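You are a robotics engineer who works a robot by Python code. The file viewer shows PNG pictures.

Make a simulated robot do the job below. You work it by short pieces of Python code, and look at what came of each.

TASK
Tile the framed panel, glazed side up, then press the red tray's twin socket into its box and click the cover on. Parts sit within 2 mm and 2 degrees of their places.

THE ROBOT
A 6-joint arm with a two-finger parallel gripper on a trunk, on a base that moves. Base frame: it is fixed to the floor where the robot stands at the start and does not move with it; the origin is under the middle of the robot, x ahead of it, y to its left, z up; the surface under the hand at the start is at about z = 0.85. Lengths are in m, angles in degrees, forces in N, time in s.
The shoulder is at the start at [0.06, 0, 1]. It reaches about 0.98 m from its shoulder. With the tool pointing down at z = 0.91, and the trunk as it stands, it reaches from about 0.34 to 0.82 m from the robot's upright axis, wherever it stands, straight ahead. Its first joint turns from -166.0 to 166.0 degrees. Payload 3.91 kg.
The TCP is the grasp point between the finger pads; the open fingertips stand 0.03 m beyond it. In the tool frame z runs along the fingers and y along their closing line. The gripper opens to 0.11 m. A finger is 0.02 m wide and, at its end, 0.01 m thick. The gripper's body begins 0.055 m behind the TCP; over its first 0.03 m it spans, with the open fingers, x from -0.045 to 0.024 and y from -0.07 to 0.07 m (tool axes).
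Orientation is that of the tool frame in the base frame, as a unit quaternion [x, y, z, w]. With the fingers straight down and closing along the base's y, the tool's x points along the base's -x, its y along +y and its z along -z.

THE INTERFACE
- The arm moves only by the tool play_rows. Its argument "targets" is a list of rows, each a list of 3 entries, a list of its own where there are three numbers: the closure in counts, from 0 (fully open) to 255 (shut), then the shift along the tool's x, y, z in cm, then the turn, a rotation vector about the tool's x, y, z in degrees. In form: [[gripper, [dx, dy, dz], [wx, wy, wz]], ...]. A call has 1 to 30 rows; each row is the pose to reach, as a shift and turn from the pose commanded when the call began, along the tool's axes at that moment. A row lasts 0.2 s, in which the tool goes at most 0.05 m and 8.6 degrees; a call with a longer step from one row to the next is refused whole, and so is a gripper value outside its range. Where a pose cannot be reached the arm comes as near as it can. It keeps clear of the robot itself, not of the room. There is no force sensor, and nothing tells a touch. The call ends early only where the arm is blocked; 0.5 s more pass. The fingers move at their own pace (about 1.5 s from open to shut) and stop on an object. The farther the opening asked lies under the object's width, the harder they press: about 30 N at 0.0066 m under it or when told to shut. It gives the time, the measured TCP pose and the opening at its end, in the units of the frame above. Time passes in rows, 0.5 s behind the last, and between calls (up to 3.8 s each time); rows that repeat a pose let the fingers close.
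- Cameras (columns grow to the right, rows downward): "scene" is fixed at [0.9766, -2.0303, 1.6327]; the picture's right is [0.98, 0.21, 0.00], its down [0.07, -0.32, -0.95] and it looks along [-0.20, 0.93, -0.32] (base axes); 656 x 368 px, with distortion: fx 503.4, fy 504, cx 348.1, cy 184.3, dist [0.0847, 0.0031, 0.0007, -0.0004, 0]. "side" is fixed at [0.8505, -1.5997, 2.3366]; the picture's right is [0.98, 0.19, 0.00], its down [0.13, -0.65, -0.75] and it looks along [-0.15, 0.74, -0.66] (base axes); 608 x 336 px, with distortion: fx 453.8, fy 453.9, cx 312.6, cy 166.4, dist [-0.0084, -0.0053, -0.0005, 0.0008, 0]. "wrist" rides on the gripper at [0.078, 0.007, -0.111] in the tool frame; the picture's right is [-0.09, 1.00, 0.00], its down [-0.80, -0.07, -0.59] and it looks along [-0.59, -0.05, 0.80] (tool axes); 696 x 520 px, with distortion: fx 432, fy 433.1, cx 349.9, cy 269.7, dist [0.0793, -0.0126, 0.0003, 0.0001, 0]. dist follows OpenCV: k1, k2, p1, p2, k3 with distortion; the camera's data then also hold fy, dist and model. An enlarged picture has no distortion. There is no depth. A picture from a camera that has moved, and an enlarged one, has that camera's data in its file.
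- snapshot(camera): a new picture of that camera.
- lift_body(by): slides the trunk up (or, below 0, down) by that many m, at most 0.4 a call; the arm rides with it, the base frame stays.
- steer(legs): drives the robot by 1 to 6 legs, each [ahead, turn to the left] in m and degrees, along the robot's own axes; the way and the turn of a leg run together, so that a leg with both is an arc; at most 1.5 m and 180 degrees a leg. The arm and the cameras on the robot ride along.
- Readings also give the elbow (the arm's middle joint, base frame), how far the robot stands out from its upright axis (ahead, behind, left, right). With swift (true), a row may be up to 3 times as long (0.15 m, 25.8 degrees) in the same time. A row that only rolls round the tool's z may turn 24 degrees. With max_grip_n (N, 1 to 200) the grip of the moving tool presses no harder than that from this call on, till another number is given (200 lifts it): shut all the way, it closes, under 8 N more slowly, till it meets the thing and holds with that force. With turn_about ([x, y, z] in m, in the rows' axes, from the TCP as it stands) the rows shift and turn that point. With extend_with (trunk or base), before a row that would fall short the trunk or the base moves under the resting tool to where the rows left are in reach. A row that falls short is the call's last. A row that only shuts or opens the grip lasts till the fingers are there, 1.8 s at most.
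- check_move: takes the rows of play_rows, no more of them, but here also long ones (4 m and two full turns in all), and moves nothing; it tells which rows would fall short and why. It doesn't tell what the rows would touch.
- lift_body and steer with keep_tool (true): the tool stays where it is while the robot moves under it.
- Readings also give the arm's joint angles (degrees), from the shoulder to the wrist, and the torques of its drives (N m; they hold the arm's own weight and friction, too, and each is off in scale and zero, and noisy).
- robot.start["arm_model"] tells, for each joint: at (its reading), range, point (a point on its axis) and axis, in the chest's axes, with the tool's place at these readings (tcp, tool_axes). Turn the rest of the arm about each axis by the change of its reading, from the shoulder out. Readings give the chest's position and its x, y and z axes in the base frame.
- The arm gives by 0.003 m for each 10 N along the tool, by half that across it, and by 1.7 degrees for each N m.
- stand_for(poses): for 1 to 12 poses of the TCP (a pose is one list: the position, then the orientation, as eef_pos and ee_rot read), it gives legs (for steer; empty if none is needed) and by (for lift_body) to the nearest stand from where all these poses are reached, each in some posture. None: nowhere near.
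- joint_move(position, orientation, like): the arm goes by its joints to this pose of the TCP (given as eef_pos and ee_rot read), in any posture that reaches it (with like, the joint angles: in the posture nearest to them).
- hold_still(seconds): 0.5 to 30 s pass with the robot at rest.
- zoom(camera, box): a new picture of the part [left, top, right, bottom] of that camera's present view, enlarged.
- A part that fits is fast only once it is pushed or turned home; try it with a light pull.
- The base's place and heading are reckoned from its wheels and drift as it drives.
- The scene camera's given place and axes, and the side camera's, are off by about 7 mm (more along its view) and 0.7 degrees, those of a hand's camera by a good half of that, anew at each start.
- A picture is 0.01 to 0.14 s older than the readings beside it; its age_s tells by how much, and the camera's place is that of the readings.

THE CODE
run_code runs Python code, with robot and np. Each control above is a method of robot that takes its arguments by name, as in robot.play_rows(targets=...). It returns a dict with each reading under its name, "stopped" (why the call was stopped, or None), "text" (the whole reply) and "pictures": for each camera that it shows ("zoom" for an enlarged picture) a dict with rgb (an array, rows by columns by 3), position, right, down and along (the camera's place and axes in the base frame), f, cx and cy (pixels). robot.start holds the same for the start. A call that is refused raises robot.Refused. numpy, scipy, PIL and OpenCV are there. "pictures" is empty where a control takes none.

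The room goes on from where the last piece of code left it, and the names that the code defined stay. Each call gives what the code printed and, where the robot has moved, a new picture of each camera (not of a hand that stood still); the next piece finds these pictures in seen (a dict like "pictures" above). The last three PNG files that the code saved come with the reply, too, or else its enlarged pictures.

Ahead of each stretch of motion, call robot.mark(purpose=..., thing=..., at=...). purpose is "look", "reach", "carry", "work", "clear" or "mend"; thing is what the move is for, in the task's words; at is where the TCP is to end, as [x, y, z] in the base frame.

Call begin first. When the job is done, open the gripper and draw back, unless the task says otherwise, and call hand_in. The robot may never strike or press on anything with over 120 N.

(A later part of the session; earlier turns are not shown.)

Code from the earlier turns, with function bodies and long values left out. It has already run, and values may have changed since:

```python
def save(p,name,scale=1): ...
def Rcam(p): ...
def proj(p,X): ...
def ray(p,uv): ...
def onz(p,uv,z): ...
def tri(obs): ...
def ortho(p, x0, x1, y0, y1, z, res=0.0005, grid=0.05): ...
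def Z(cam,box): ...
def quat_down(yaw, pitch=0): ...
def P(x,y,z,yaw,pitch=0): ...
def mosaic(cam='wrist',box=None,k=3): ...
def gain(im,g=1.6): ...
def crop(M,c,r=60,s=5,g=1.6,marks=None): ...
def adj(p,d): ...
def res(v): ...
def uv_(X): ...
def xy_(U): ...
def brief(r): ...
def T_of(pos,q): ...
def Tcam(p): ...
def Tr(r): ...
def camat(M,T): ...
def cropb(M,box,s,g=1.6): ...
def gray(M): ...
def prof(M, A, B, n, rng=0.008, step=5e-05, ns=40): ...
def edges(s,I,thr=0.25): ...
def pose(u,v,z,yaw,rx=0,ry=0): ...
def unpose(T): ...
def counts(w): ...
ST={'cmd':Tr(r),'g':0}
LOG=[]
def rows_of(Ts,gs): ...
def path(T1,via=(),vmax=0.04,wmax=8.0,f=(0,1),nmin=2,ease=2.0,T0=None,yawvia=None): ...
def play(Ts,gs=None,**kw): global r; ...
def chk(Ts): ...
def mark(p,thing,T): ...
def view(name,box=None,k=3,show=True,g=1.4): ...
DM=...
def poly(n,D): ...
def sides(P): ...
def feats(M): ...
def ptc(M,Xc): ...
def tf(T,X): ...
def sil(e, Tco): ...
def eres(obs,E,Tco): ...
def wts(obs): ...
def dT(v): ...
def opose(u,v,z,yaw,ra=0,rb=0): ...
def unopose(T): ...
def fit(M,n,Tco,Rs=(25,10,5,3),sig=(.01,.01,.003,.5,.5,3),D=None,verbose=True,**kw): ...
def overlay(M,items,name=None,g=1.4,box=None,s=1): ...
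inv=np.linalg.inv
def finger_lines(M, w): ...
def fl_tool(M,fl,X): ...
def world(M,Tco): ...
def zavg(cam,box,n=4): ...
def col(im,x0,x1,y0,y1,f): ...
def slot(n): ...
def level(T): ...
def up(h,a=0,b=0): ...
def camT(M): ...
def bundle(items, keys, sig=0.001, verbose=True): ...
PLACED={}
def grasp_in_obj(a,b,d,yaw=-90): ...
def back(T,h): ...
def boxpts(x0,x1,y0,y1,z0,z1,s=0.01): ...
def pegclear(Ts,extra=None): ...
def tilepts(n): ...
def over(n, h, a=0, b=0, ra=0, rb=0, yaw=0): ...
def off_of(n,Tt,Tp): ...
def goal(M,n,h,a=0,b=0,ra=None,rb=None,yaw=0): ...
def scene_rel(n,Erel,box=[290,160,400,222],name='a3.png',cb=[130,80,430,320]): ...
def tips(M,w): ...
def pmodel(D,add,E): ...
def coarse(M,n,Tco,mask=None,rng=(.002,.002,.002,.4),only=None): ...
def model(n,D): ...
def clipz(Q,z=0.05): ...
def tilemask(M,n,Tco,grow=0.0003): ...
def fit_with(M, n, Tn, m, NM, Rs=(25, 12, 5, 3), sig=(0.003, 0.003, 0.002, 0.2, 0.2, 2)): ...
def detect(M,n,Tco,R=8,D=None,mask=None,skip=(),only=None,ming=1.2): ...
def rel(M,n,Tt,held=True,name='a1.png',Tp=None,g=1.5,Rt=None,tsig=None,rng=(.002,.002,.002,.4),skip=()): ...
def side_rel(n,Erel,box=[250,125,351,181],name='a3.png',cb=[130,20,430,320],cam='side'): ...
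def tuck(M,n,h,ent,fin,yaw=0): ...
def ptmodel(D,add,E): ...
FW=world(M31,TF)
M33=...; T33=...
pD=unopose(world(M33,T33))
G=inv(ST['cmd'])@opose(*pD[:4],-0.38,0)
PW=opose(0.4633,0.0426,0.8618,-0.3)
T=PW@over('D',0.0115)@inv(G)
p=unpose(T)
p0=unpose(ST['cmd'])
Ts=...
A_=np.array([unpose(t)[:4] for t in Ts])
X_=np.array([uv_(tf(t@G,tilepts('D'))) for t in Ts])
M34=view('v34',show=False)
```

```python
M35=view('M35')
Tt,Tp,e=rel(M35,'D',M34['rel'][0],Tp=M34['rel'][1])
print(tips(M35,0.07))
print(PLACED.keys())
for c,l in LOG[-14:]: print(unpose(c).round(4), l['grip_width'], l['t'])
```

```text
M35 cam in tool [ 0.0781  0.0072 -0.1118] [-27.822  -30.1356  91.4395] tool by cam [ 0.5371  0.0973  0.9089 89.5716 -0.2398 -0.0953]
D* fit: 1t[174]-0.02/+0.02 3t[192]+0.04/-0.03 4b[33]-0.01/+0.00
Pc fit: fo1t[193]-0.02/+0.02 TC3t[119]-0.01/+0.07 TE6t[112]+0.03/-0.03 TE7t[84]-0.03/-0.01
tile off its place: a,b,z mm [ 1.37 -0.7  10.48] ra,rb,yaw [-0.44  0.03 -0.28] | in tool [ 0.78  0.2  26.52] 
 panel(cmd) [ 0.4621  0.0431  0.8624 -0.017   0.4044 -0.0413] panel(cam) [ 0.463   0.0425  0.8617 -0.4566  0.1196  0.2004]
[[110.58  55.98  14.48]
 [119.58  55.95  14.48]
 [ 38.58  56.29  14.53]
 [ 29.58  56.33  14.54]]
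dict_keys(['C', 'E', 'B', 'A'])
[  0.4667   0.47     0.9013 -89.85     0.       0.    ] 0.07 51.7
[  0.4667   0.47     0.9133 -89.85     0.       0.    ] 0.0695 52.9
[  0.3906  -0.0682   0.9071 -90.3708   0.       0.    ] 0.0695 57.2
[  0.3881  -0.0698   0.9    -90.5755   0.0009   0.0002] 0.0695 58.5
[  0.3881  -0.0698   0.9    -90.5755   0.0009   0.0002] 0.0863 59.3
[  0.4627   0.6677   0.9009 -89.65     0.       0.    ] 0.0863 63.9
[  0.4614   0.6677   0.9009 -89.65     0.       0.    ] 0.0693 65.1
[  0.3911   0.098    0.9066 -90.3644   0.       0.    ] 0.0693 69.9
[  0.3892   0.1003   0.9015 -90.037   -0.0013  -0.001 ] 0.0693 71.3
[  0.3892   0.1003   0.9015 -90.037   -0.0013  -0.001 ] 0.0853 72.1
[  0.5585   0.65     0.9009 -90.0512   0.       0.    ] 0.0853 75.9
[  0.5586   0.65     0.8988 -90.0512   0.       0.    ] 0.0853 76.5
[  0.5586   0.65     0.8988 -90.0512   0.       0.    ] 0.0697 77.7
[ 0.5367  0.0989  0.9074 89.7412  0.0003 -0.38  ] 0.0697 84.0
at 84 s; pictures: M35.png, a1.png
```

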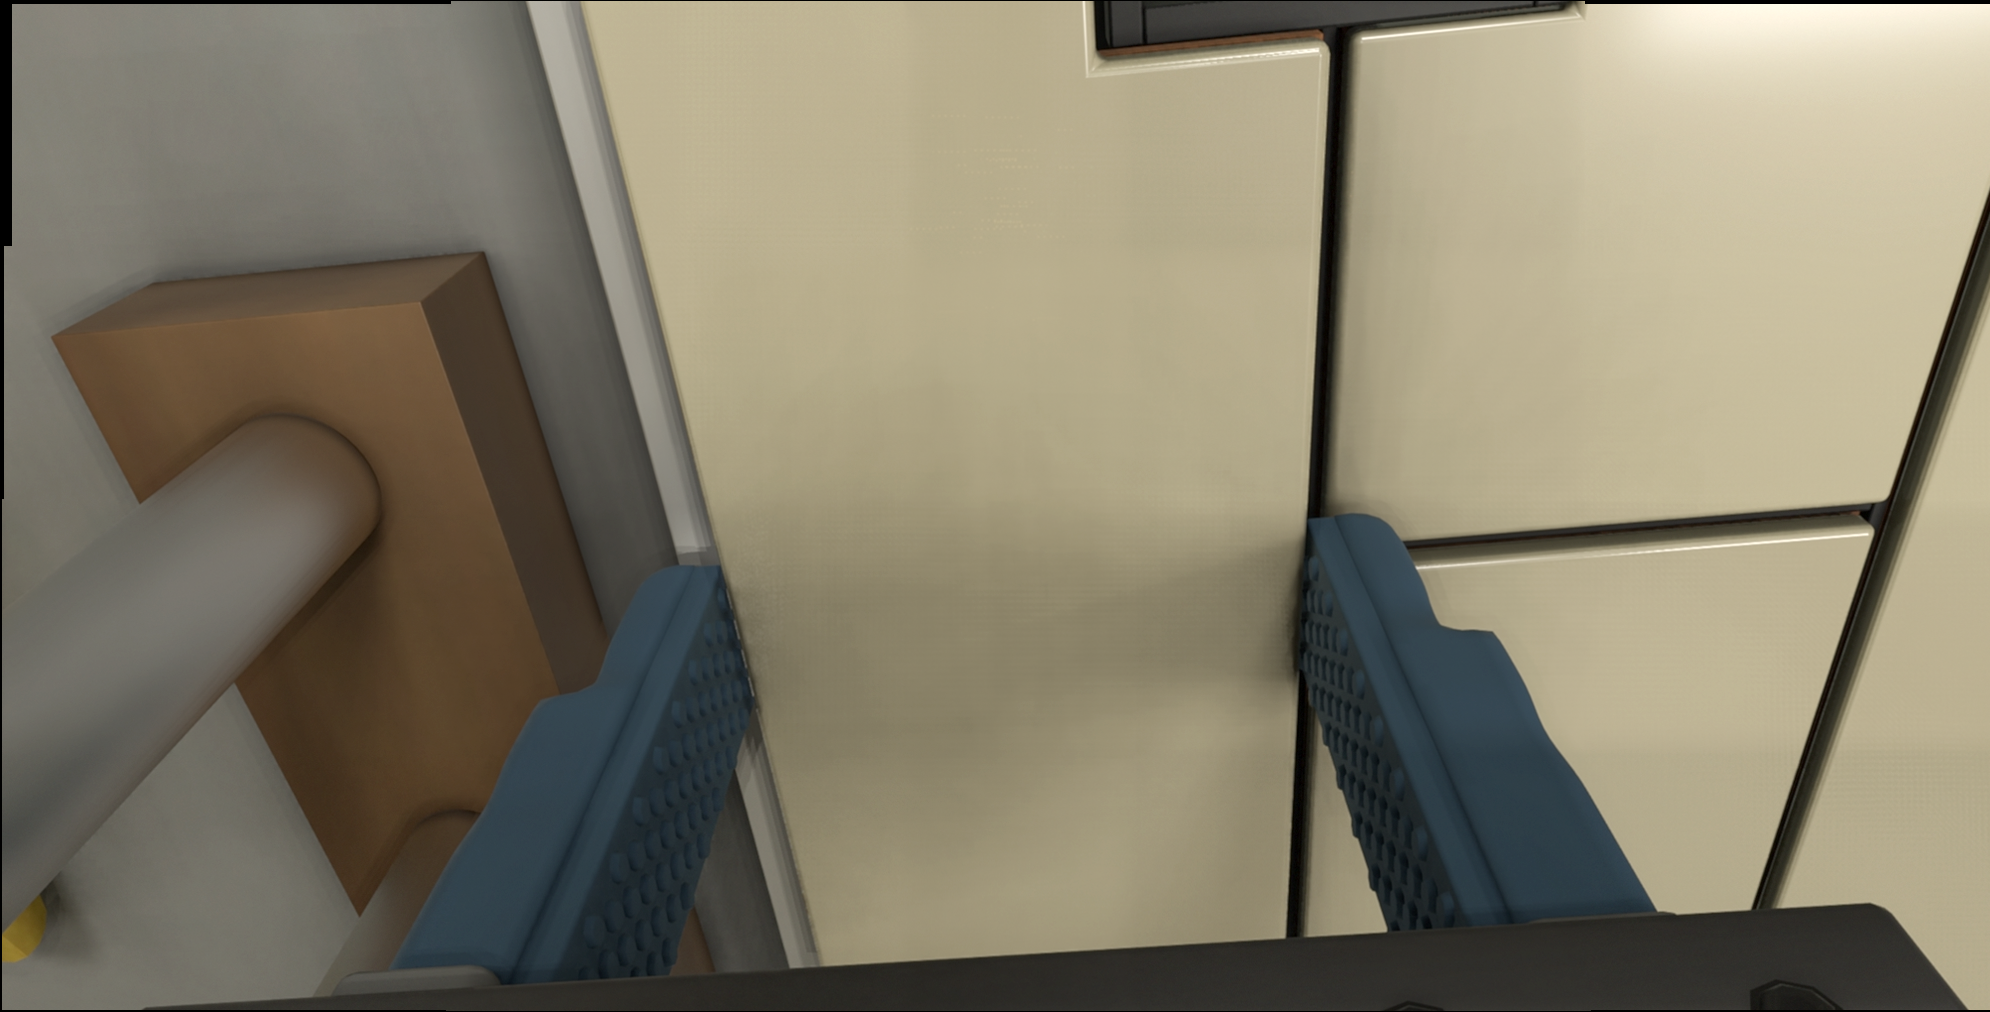

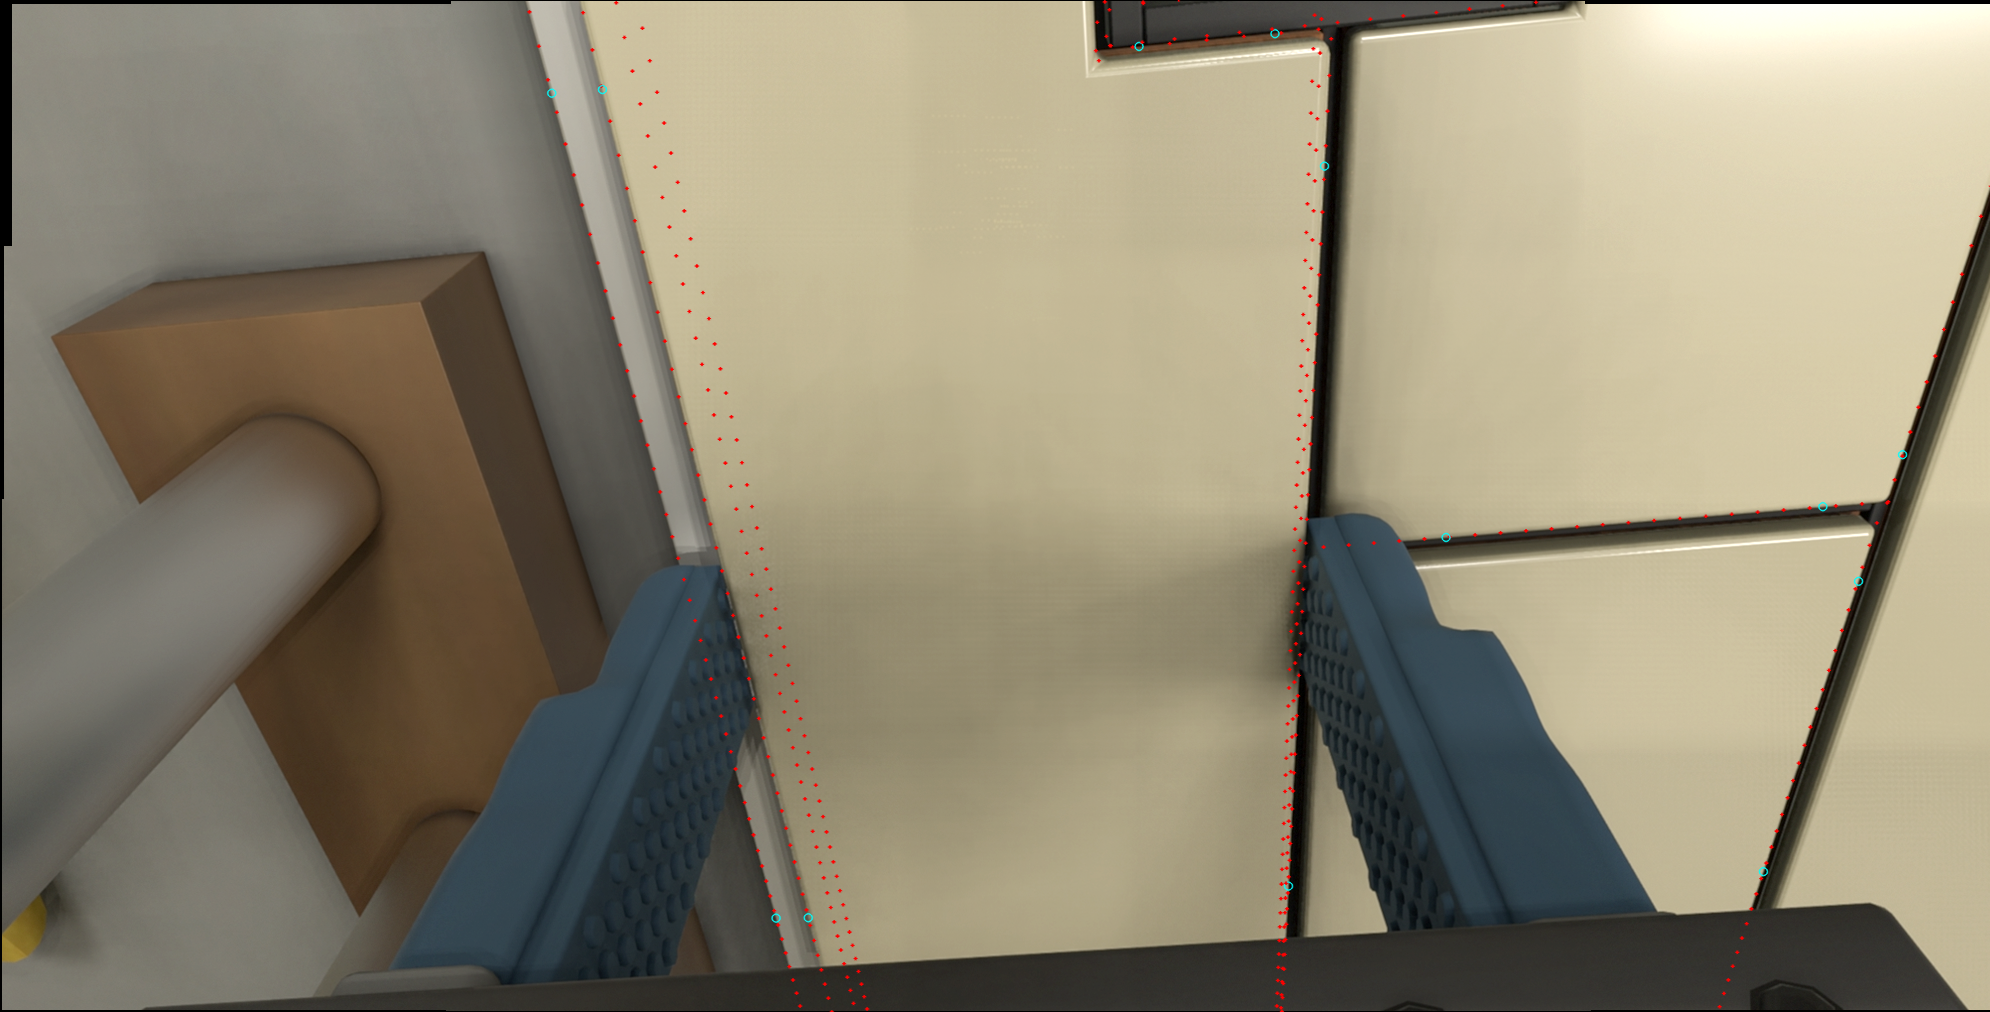

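```python
G1=goal(M35,'D',0.0096,0.0004,-0.0001,ra=-0.1,yaw=-0.05)
G2=goal(M35,'D',0.0085,0.0000,0.0001,ra=0,yaw=0)
mark('carry','corner-notched long tile into the far-left field',goal(M35,'D',0.0051,0,0,ra=0))
play([G1,G2])
M36=view('M36',show=False)
Tp0=inv(camT(M36))@world(M35,M35['rel'][1])
Tt,Tp,e=rel(M36,'D',M35['rel'][0],Tp=Tp0)
print(tips(M36,0.07))
```

```text
cmd  [ 0.5353  0.0994  0.9054 90.0217  0.0015 -0.8187]
read [ 0.5352  0.0982  0.907  90.0044 -0.2868 -0.5092] w 0.0697 t 84.7
q [33.2, 29.9, 0.0, 101.4, 0.4, 49.1, -121.6] tau [-0.03, -17.44, -0.04, -6.61, -0.05, -0.1, -0.14] chest [-0.0376, 0.3705, 1.0001]
M36 cam in tool [ 0.0786  0.0058 -0.1141] [-27.4744 -30.1329  91.3796] tool by cam [ 0.5363  0.0975  0.91   90.1675 -0.2146 -0.4559]
D* fit: 1t[181]-0.02/+0.02 3t[192]+0.02/-0.02 4b[33]-0.01/+0.00
Pc fit: box2t[40]+0.04/+0.05 fo1t[189]-0.01/+0.05 TC3t[119]-0.02/+0.08 TE6t[111]-0.03/-0.08 TE7t[84]-0.02/+0.02
tile off its place: a,b,z mm [0.45 0.19 9.81] ra,rb,yaw [0.04 0.09 0.2 ] | in tool [ 0.77  0.2  26.51] 
 panel(cmd) [ 0.4615  0.0433  0.8611 -0.2149  0.3916 -0.0996] panel(cam) [ 0.4632  0.0419  0.8635 -0.338   0.0269  0.1172]
[[109.65  57.13  13.76]
 [118.65  57.17  13.75]
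 [ 37.65  56.84  13.89]
 [ 28.65  56.8   13.9 ]]
at 85 s; pictures: scene, wrist, side, a1.png
```

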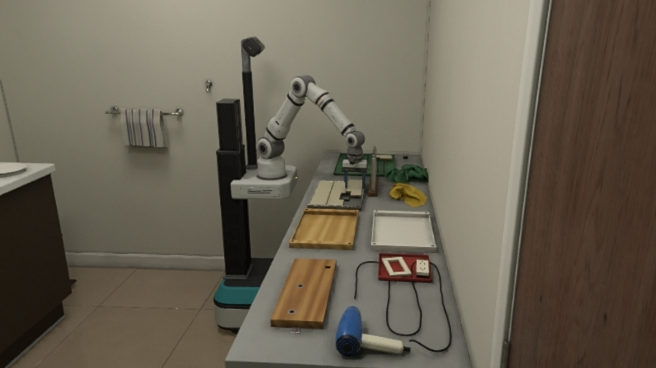

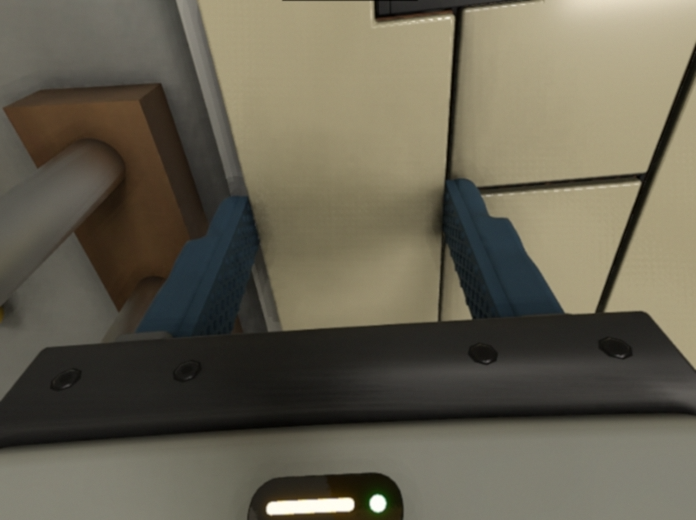

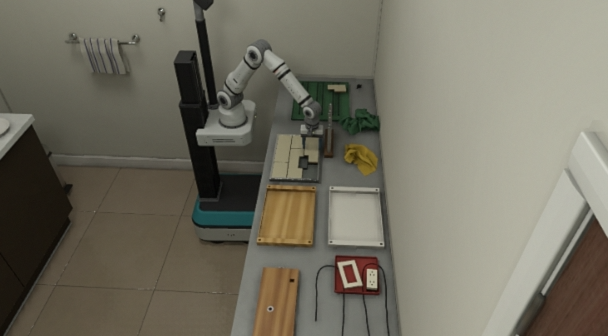

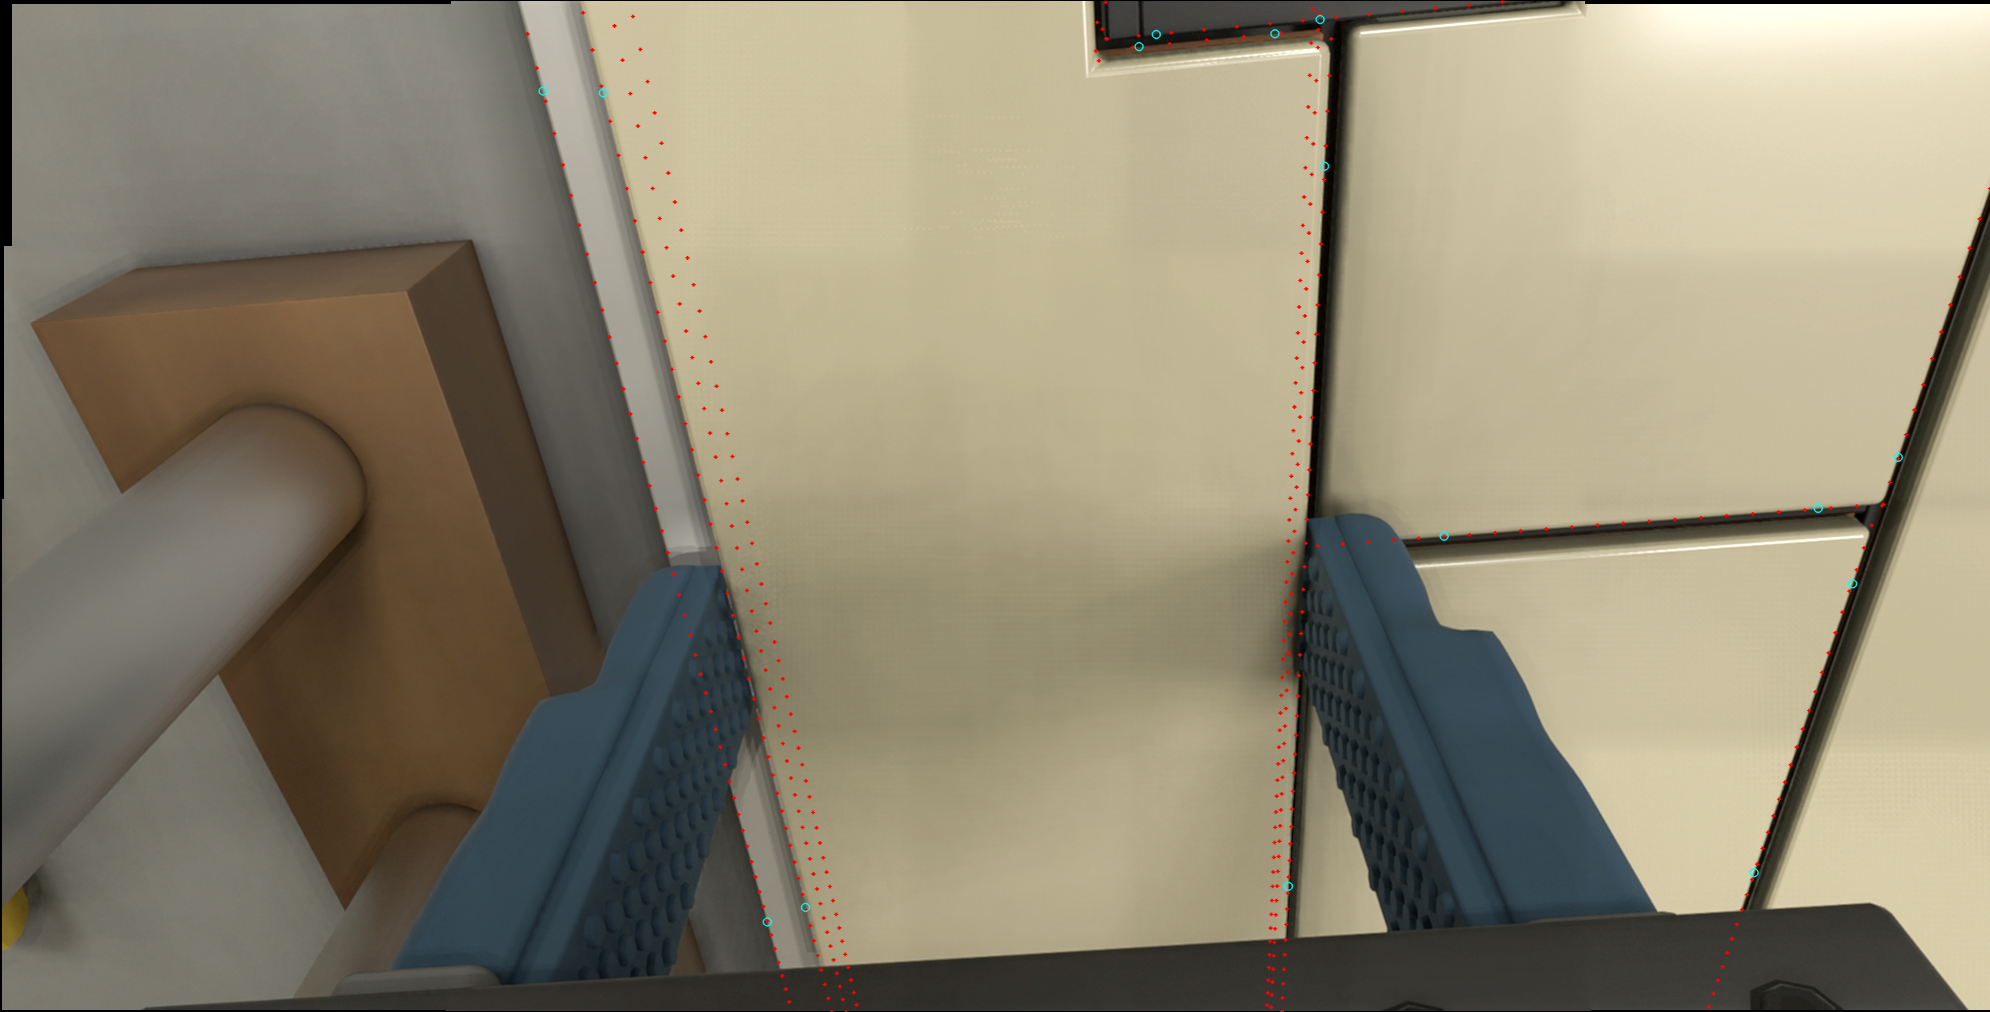

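```python
Gs=[goal(M36,'D',0.0085,0.0001,0.0,ra=0,yaw=0.05),goal(M36,'D',0.0068,0.0,0.0,ra=0,yaw=0.03),goal(M36,'D',0.0053,0.00015,0.0001,ra=0,yaw=0.03)]
play(Gs)
M37=view('M37',show=False)
Tp0=inv(camT(M37))@world(M36,M36['rel'][1])
Tt,Tp,e=rel(M37,'D',M36['rel'][0],Tp=Tp0)
print(tips(M37,0.07))
```

```text
cmd  [ 0.535   0.0994  0.9009 89.856   0.0002 -0.7805]
read [ 0.5349  0.098   0.9028 90.0044 -0.1252 -0.497 ] w 0.0697 t 85.6
q [33.3, 30.2, 0.0, 101.7, 0.4, 48.4, -121.7] tau [-0.47, -16.54, 0.3, -6.79, -0.01, -0.07, -0.06] chest [-0.0375, 0.3706, 1.0001]
M37 cam in tool [ 0.0794  0.0065 -0.1134] [-27.5205 -30.1667  91.5394] tool by cam [ 0.5354  0.0965  0.9051 90.0134 -0.112  -0.483 ]
D* fit: 1t[156]-0.05/+0.06 3t[192]+0.02/-0.02
Pc fit: fo1t[172]-0.01/+0.01 TC3t[110]-0.02/+0.06 TE6t[108]+0.02/-0.02 TE7t[76]-0.03/-0.00
tile off its place: a,b,z mm [-0.83  0.07  5.18] ra,rb,yaw [0.05 0.11 0.2 ] | in tool [ 0.77  0.19 26.5 ] 
 panel(cmd) [ 0.4623  0.0435  0.8612 -0.3975  0.3885 -0.1157] panel(cam) [ 0.4636  0.0413  0.8631 -0.5094  0.09   -0.0024]
[[108.37  57.02   9.11]
 [117.37  57.06   9.09]
 [ 36.37  56.7    9.26]
 [ 27.37  56.66   9.28]]
at 86 s; pictures: scene, wrist, side, a1.png
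```

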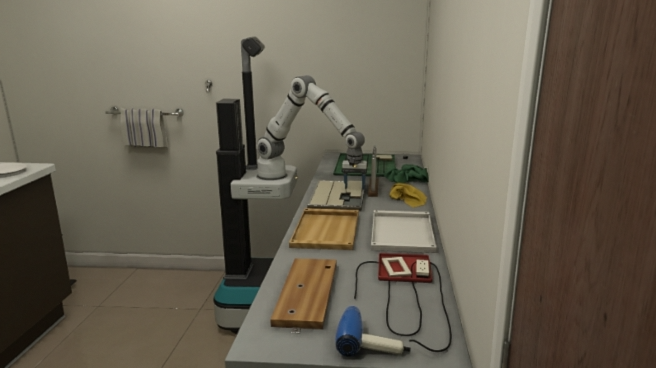

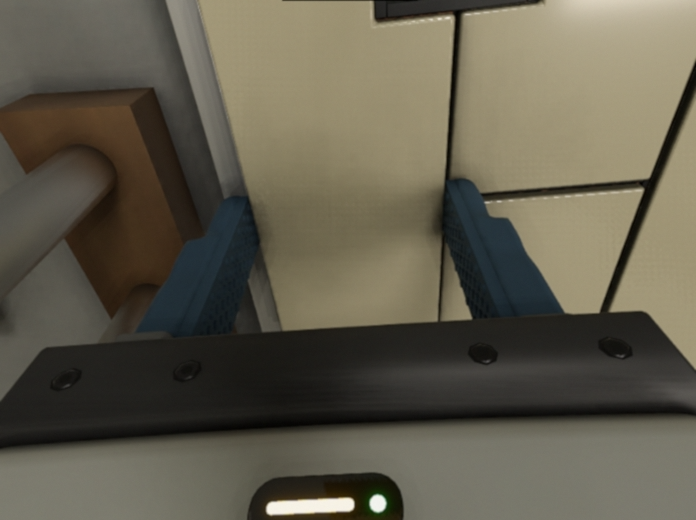

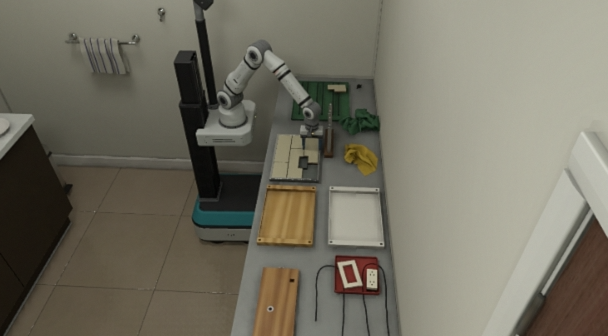

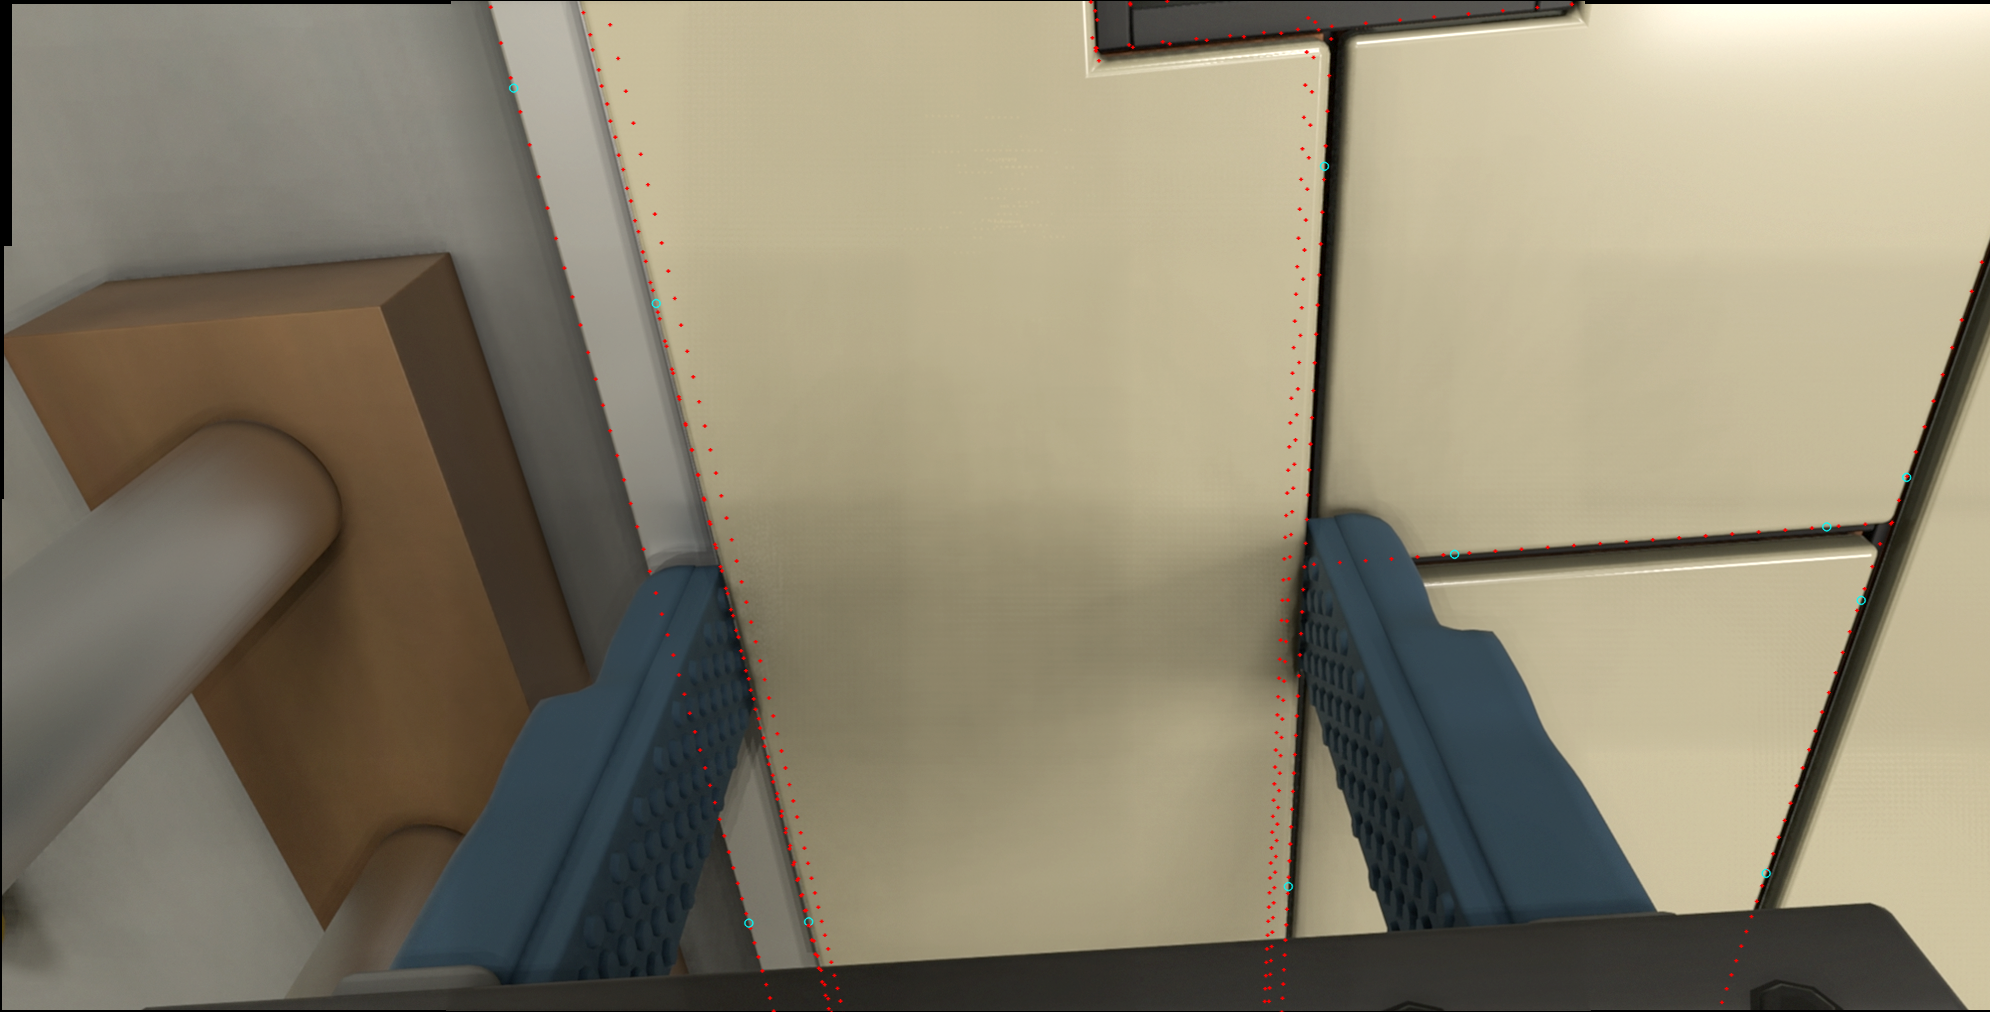

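```python
play([goal(M37,'D',0.0052,0.0005,0.0001,ra=0,yaw=-0.05)])
M38=view('M38',show=False)
Tp0=inv(camT(M38))@world(M37,M37['rel'][1])
Tt,Tp,e=rel(M38,'D',M37['rel'][0],Tp=Tp0)
print(tips(M38,0.07))
```

```text
cmd  [ 0.5364  0.0995  0.9009 89.6068 -0.0016 -0.7291]
read [ 0.5361  0.0969  0.9025 89.5945 -0.2135 -0.4213] w 0.0697 t 86.1
q [33.2, 30.4, 0.0, 101.4, 0.4, 48.6, -121.1] tau [-0.45, -17.28, 0.34, -6.65, 0.04, -0.19, -0.06] chest [-0.0375, 0.3706, 1.0001]
M38 cam in tool [ 0.078   0.0066 -0.1125] [-27.6421 -30.1016  91.5224] tool by cam [ 0.5362  0.0969  0.904  89.6506 -0.3048 -0.4487]
D* fit: 1t[200]+0.00/+0.01 3t[191]+0.03/-0.02
Pc fit: fo1t[173]+0.00/-0.00 TC3t[110]-0.03/+0.06 TE6t[110]+0.02/-0.02 TE7t[70]-0.02/+0.00
tile off its place: a,b,z mm [0.14 0.03 4.91] ra,rb,yaw [0.04 0.13 0.16] | in tool [ 0.77  0.19 26.47] 
 panel(cmd) [ 0.4625  0.0438  0.8615 -0.5893  0.3582 -0.1338] panel(cam) [ 0.463   0.0421  0.8624 -0.8141  0.0754  0.1706]
[[109.33  56.94   8.8 ]
 [118.33  56.97   8.78]
 [ 37.33  56.7    8.97]
 [ 28.33  56.67   9.  ]]
at 86 s; pictures: scene, wrist, side, a1.png
```

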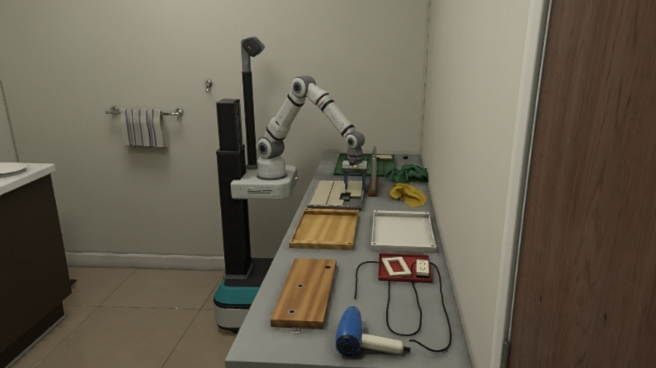

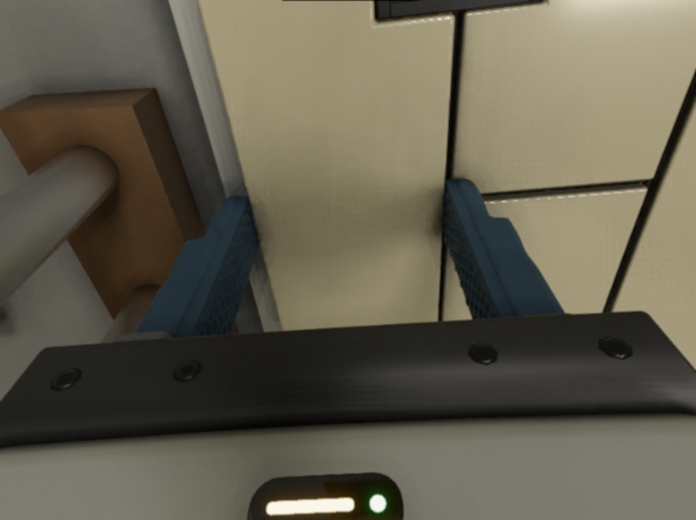

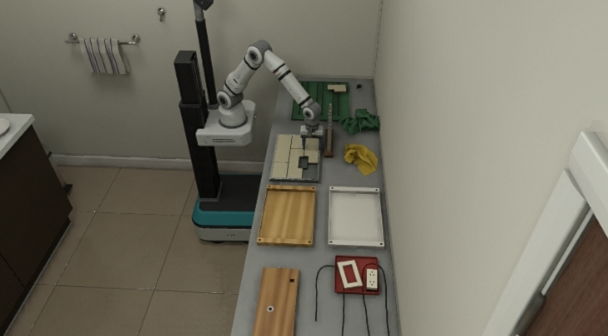

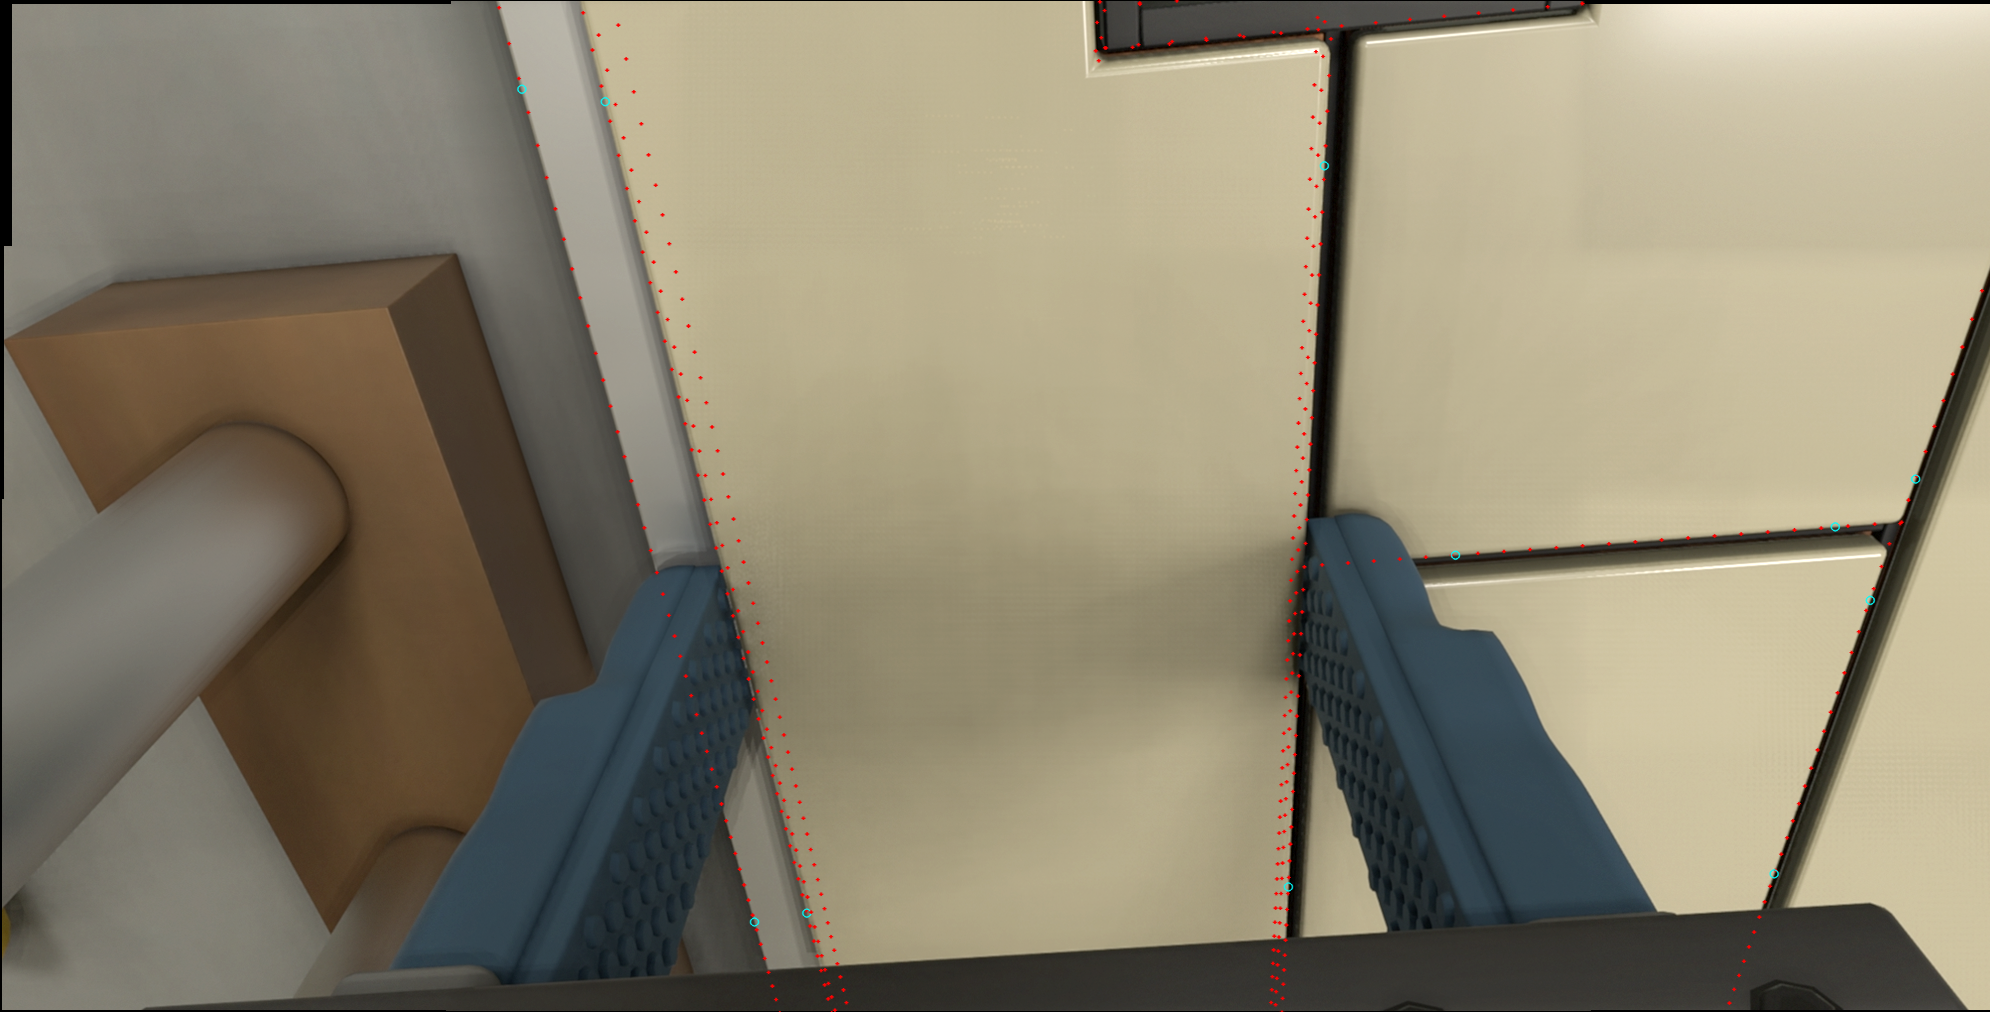

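```python
mark('clear','corner-notched long tile',ST['cmd'])
play([ST['cmd'].copy()],counts(0.084))
M39=view('M39',show=False)
Tp0=inv(camT(M39))@world(M38,M38['rel'][1])
Tt,Tp,e=rel(M39,'D',None,Tp=Tp0)
z=Z('side',[255,120,345,200]); save(gain(z['rgb'],1.5),'a2.png')
z=zavg('scene',[290,160,400,222],3); save(gain(z['rgb'].astype(np.uint8),1.6),'a3.png')
```

```text
cmd  [ 0.5364  0.0995  0.9009 89.6068 -0.0016 -0.7291]
read [ 0.5363  0.0968  0.9025 89.5945 -0.2135 -0.4213] w 0.0849 t 86.6
q [33.2, 30.4, 0.0, 101.4, 0.4, 48.5, -121.1] tau [-0.24, -15.93, 0.09, -6.11, 0.03, -0.05, -0.08] chest [-0.0377, 0.3706, 1.0002]
M39 cam in tool [ 0.0779  0.0066 -0.1125] [-27.5921 -30.1007  91.5139] tool by cam [ 0.5365  0.0969  0.9039 89.6542 -0.2729 -0.4161]
Pc fit: fo1t[205]-0.01/+0.01 TC3t[110]-0.01/+0.06 TE6t[98]+0.03/-0.02 TE7t[68]-0.03/-0.02
D fit: 1t[212]+0.00/-0.01 3t[234]-0.01/+0.01
tile off its place: a,b,z mm [-0.07 -0.03 -0.62] ra,rb,yaw [-0.22  0.    0.  ] | in tool [ 0.76  0.82 31.95] 
 panel(cmd) [ 0.4624  0.0435  0.8615 -0.264   0.3907 -0.1588] panel(cam) [ 0.4632  0.0417  0.8624 -0.4853  0.077   0.1152]
at 87 s; pictures: scene, wrist, side, a1.png, a2.png, a3.png
```

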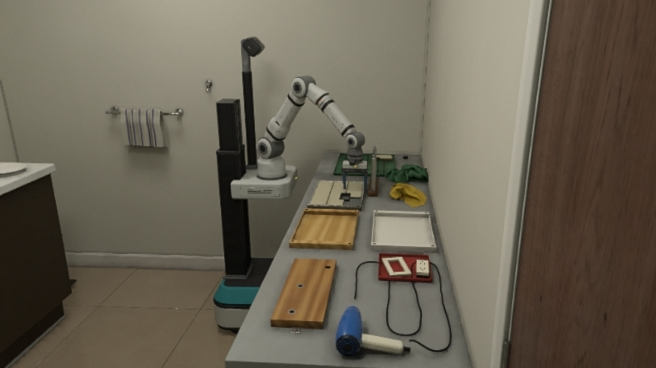

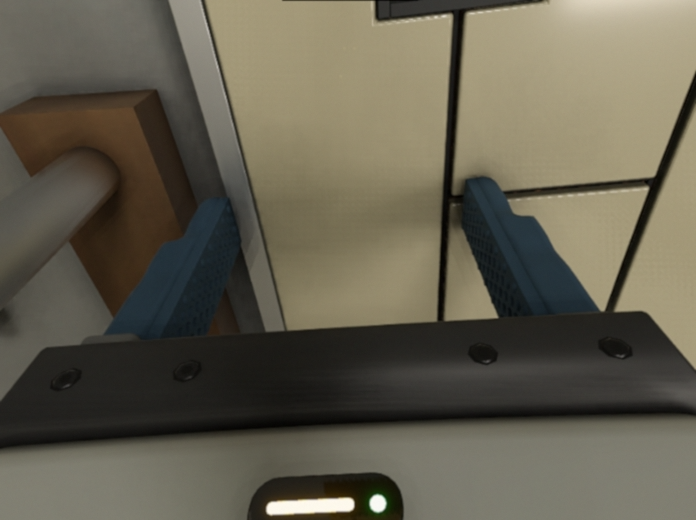

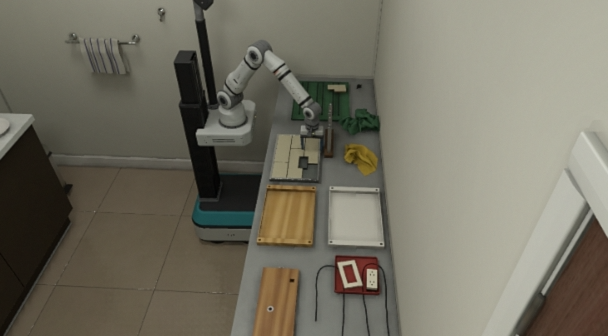

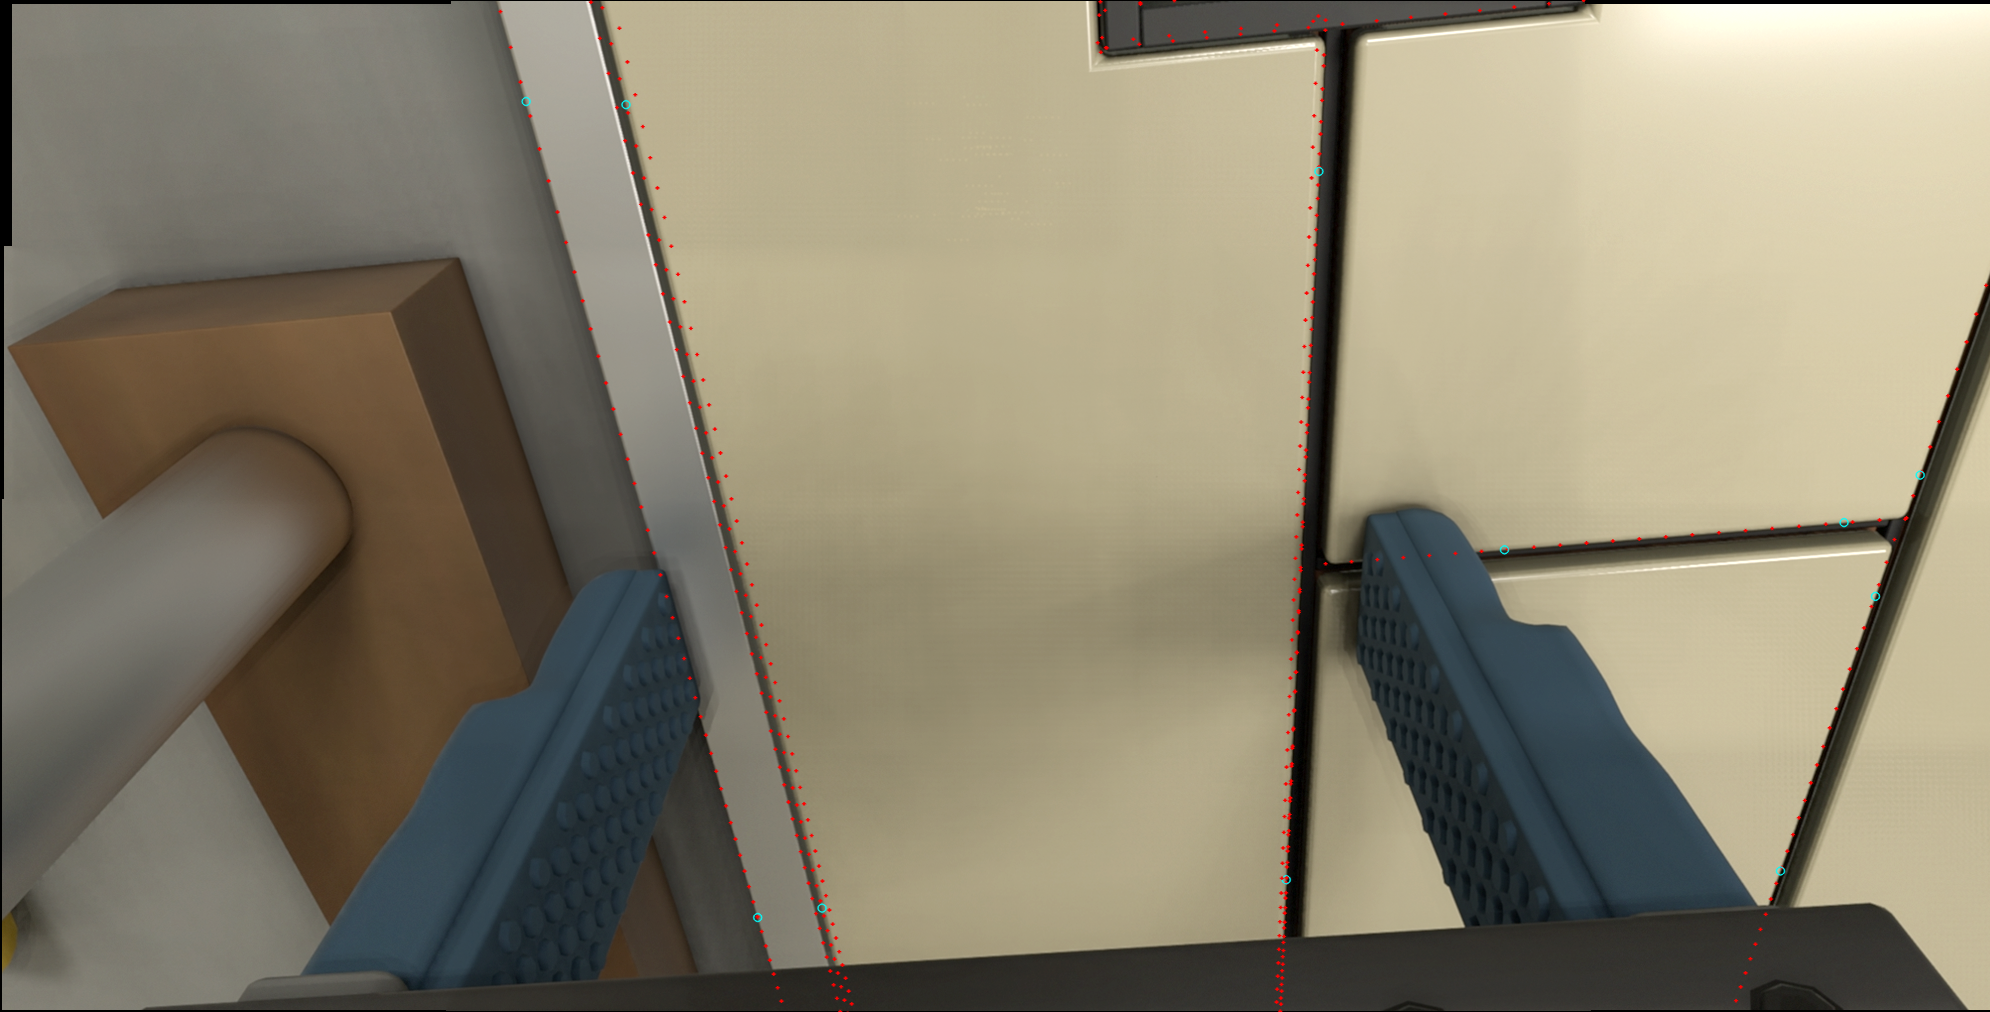

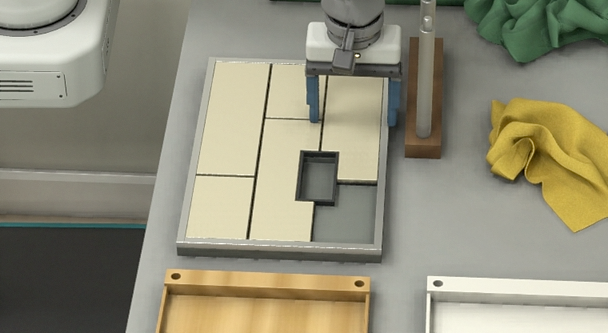

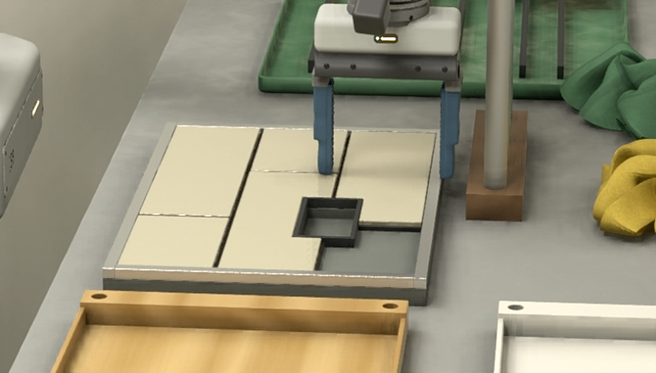

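```python
PLACED['D']=slot('D')
print(unopose(FW)); print(poly('F',DM))
GF=FW@grasp_in_obj(0,-0.004,0.0032)
GF=level(GF) if False else GF
print(unpose(GF))
z=Z('side',[285,72,365,126]); save(gain(z['rgb'],1.5),'a2.png')
Ts=path(GF,via=[(0.53,0.0995,0.935),(0.50,0.15,0.96),(0.49,0.36,0.97),(0.60,0.60,0.97),(0.666,0.697,0.955),(0.666,0.697,0.93)],f=(0.2,0.85))
print(len(Ts)); print(pegclear(Ts)); 
for T in Ts: print(unpose(T).round(3))
chk(Ts)
```

```text
[ 0.6624  0.6969  0.8734 93.4686 -0.0064  0.0312]
[(-0.035, -0.0545), (0.035, -0.0545), (0.035, 0.0545), (-0.013000000000000005, 0.0545), (-0.013000000000000005, 0.0155), (-0.035, 0.0155)]
[ 0.6664  0.6972  0.9002  3.4686  0.0312 -0.0064]
21
[ 19.  28.  44.  52.  56.  57.  63.  72.  86. 105. 127. 150. 176. 206. 239. 273. 307. 339. 365. 365. 365.]
[ 0.534  0.1    0.91  89.607 -0.002 -0.729]
[ 0.525  0.11   0.936 89.607 -0.002 -0.729]
[ 0.509  0.141  0.953 89.607 -0.002 -0.729]
[ 0.501  0.179  0.959 89.607 -0.002 -0.729]
[ 0.497  0.217  0.963 88.433 -0.001 -0.719]
[ 0.495  0.257  0.965 83.514  0.001 -0.678]
[ 0.495  0.296  0.967 77.193  0.003 -0.625]
[ 0.499  0.335  0.968 69.769  0.006 -0.563]
[ 0.507  0.371  0.969 61.926  0.009 -0.497]
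[ 0.516  0.405  0.969 54.082  0.012 -0.431]
[ 0.527  0.438  0.97  46.239  0.015 -0.365]
[ 0.54   0.47   0.97  38.396  0.018 -0.299]
[ 0.555  0.502  0.97  30.552  0.021 -0.234]
[ 0.571  0.536  0.97  22.71   0.024 -0.168]
[ 0.589  0.571  0.969 15.358  0.027 -0.106]
[ 0.607  0.606  0.967  9.134  0.029 -0.054]
[ 0.627  0.639  0.964  4.334  0.031 -0.014]
[ 0.649  0.672  0.958  3.469  0.031 -0.006]
[ 0.666  0.697  0.939  3.469  0.031 -0.006]
[ 0.666  0.697  0.91   3.469  0.031 -0.006]
[ 0.666  0.697  0.9    3.469  0.031 -0.006]
21 every row is in reach
at 87 s; pictures: scene, wrist, side, a2.png
```

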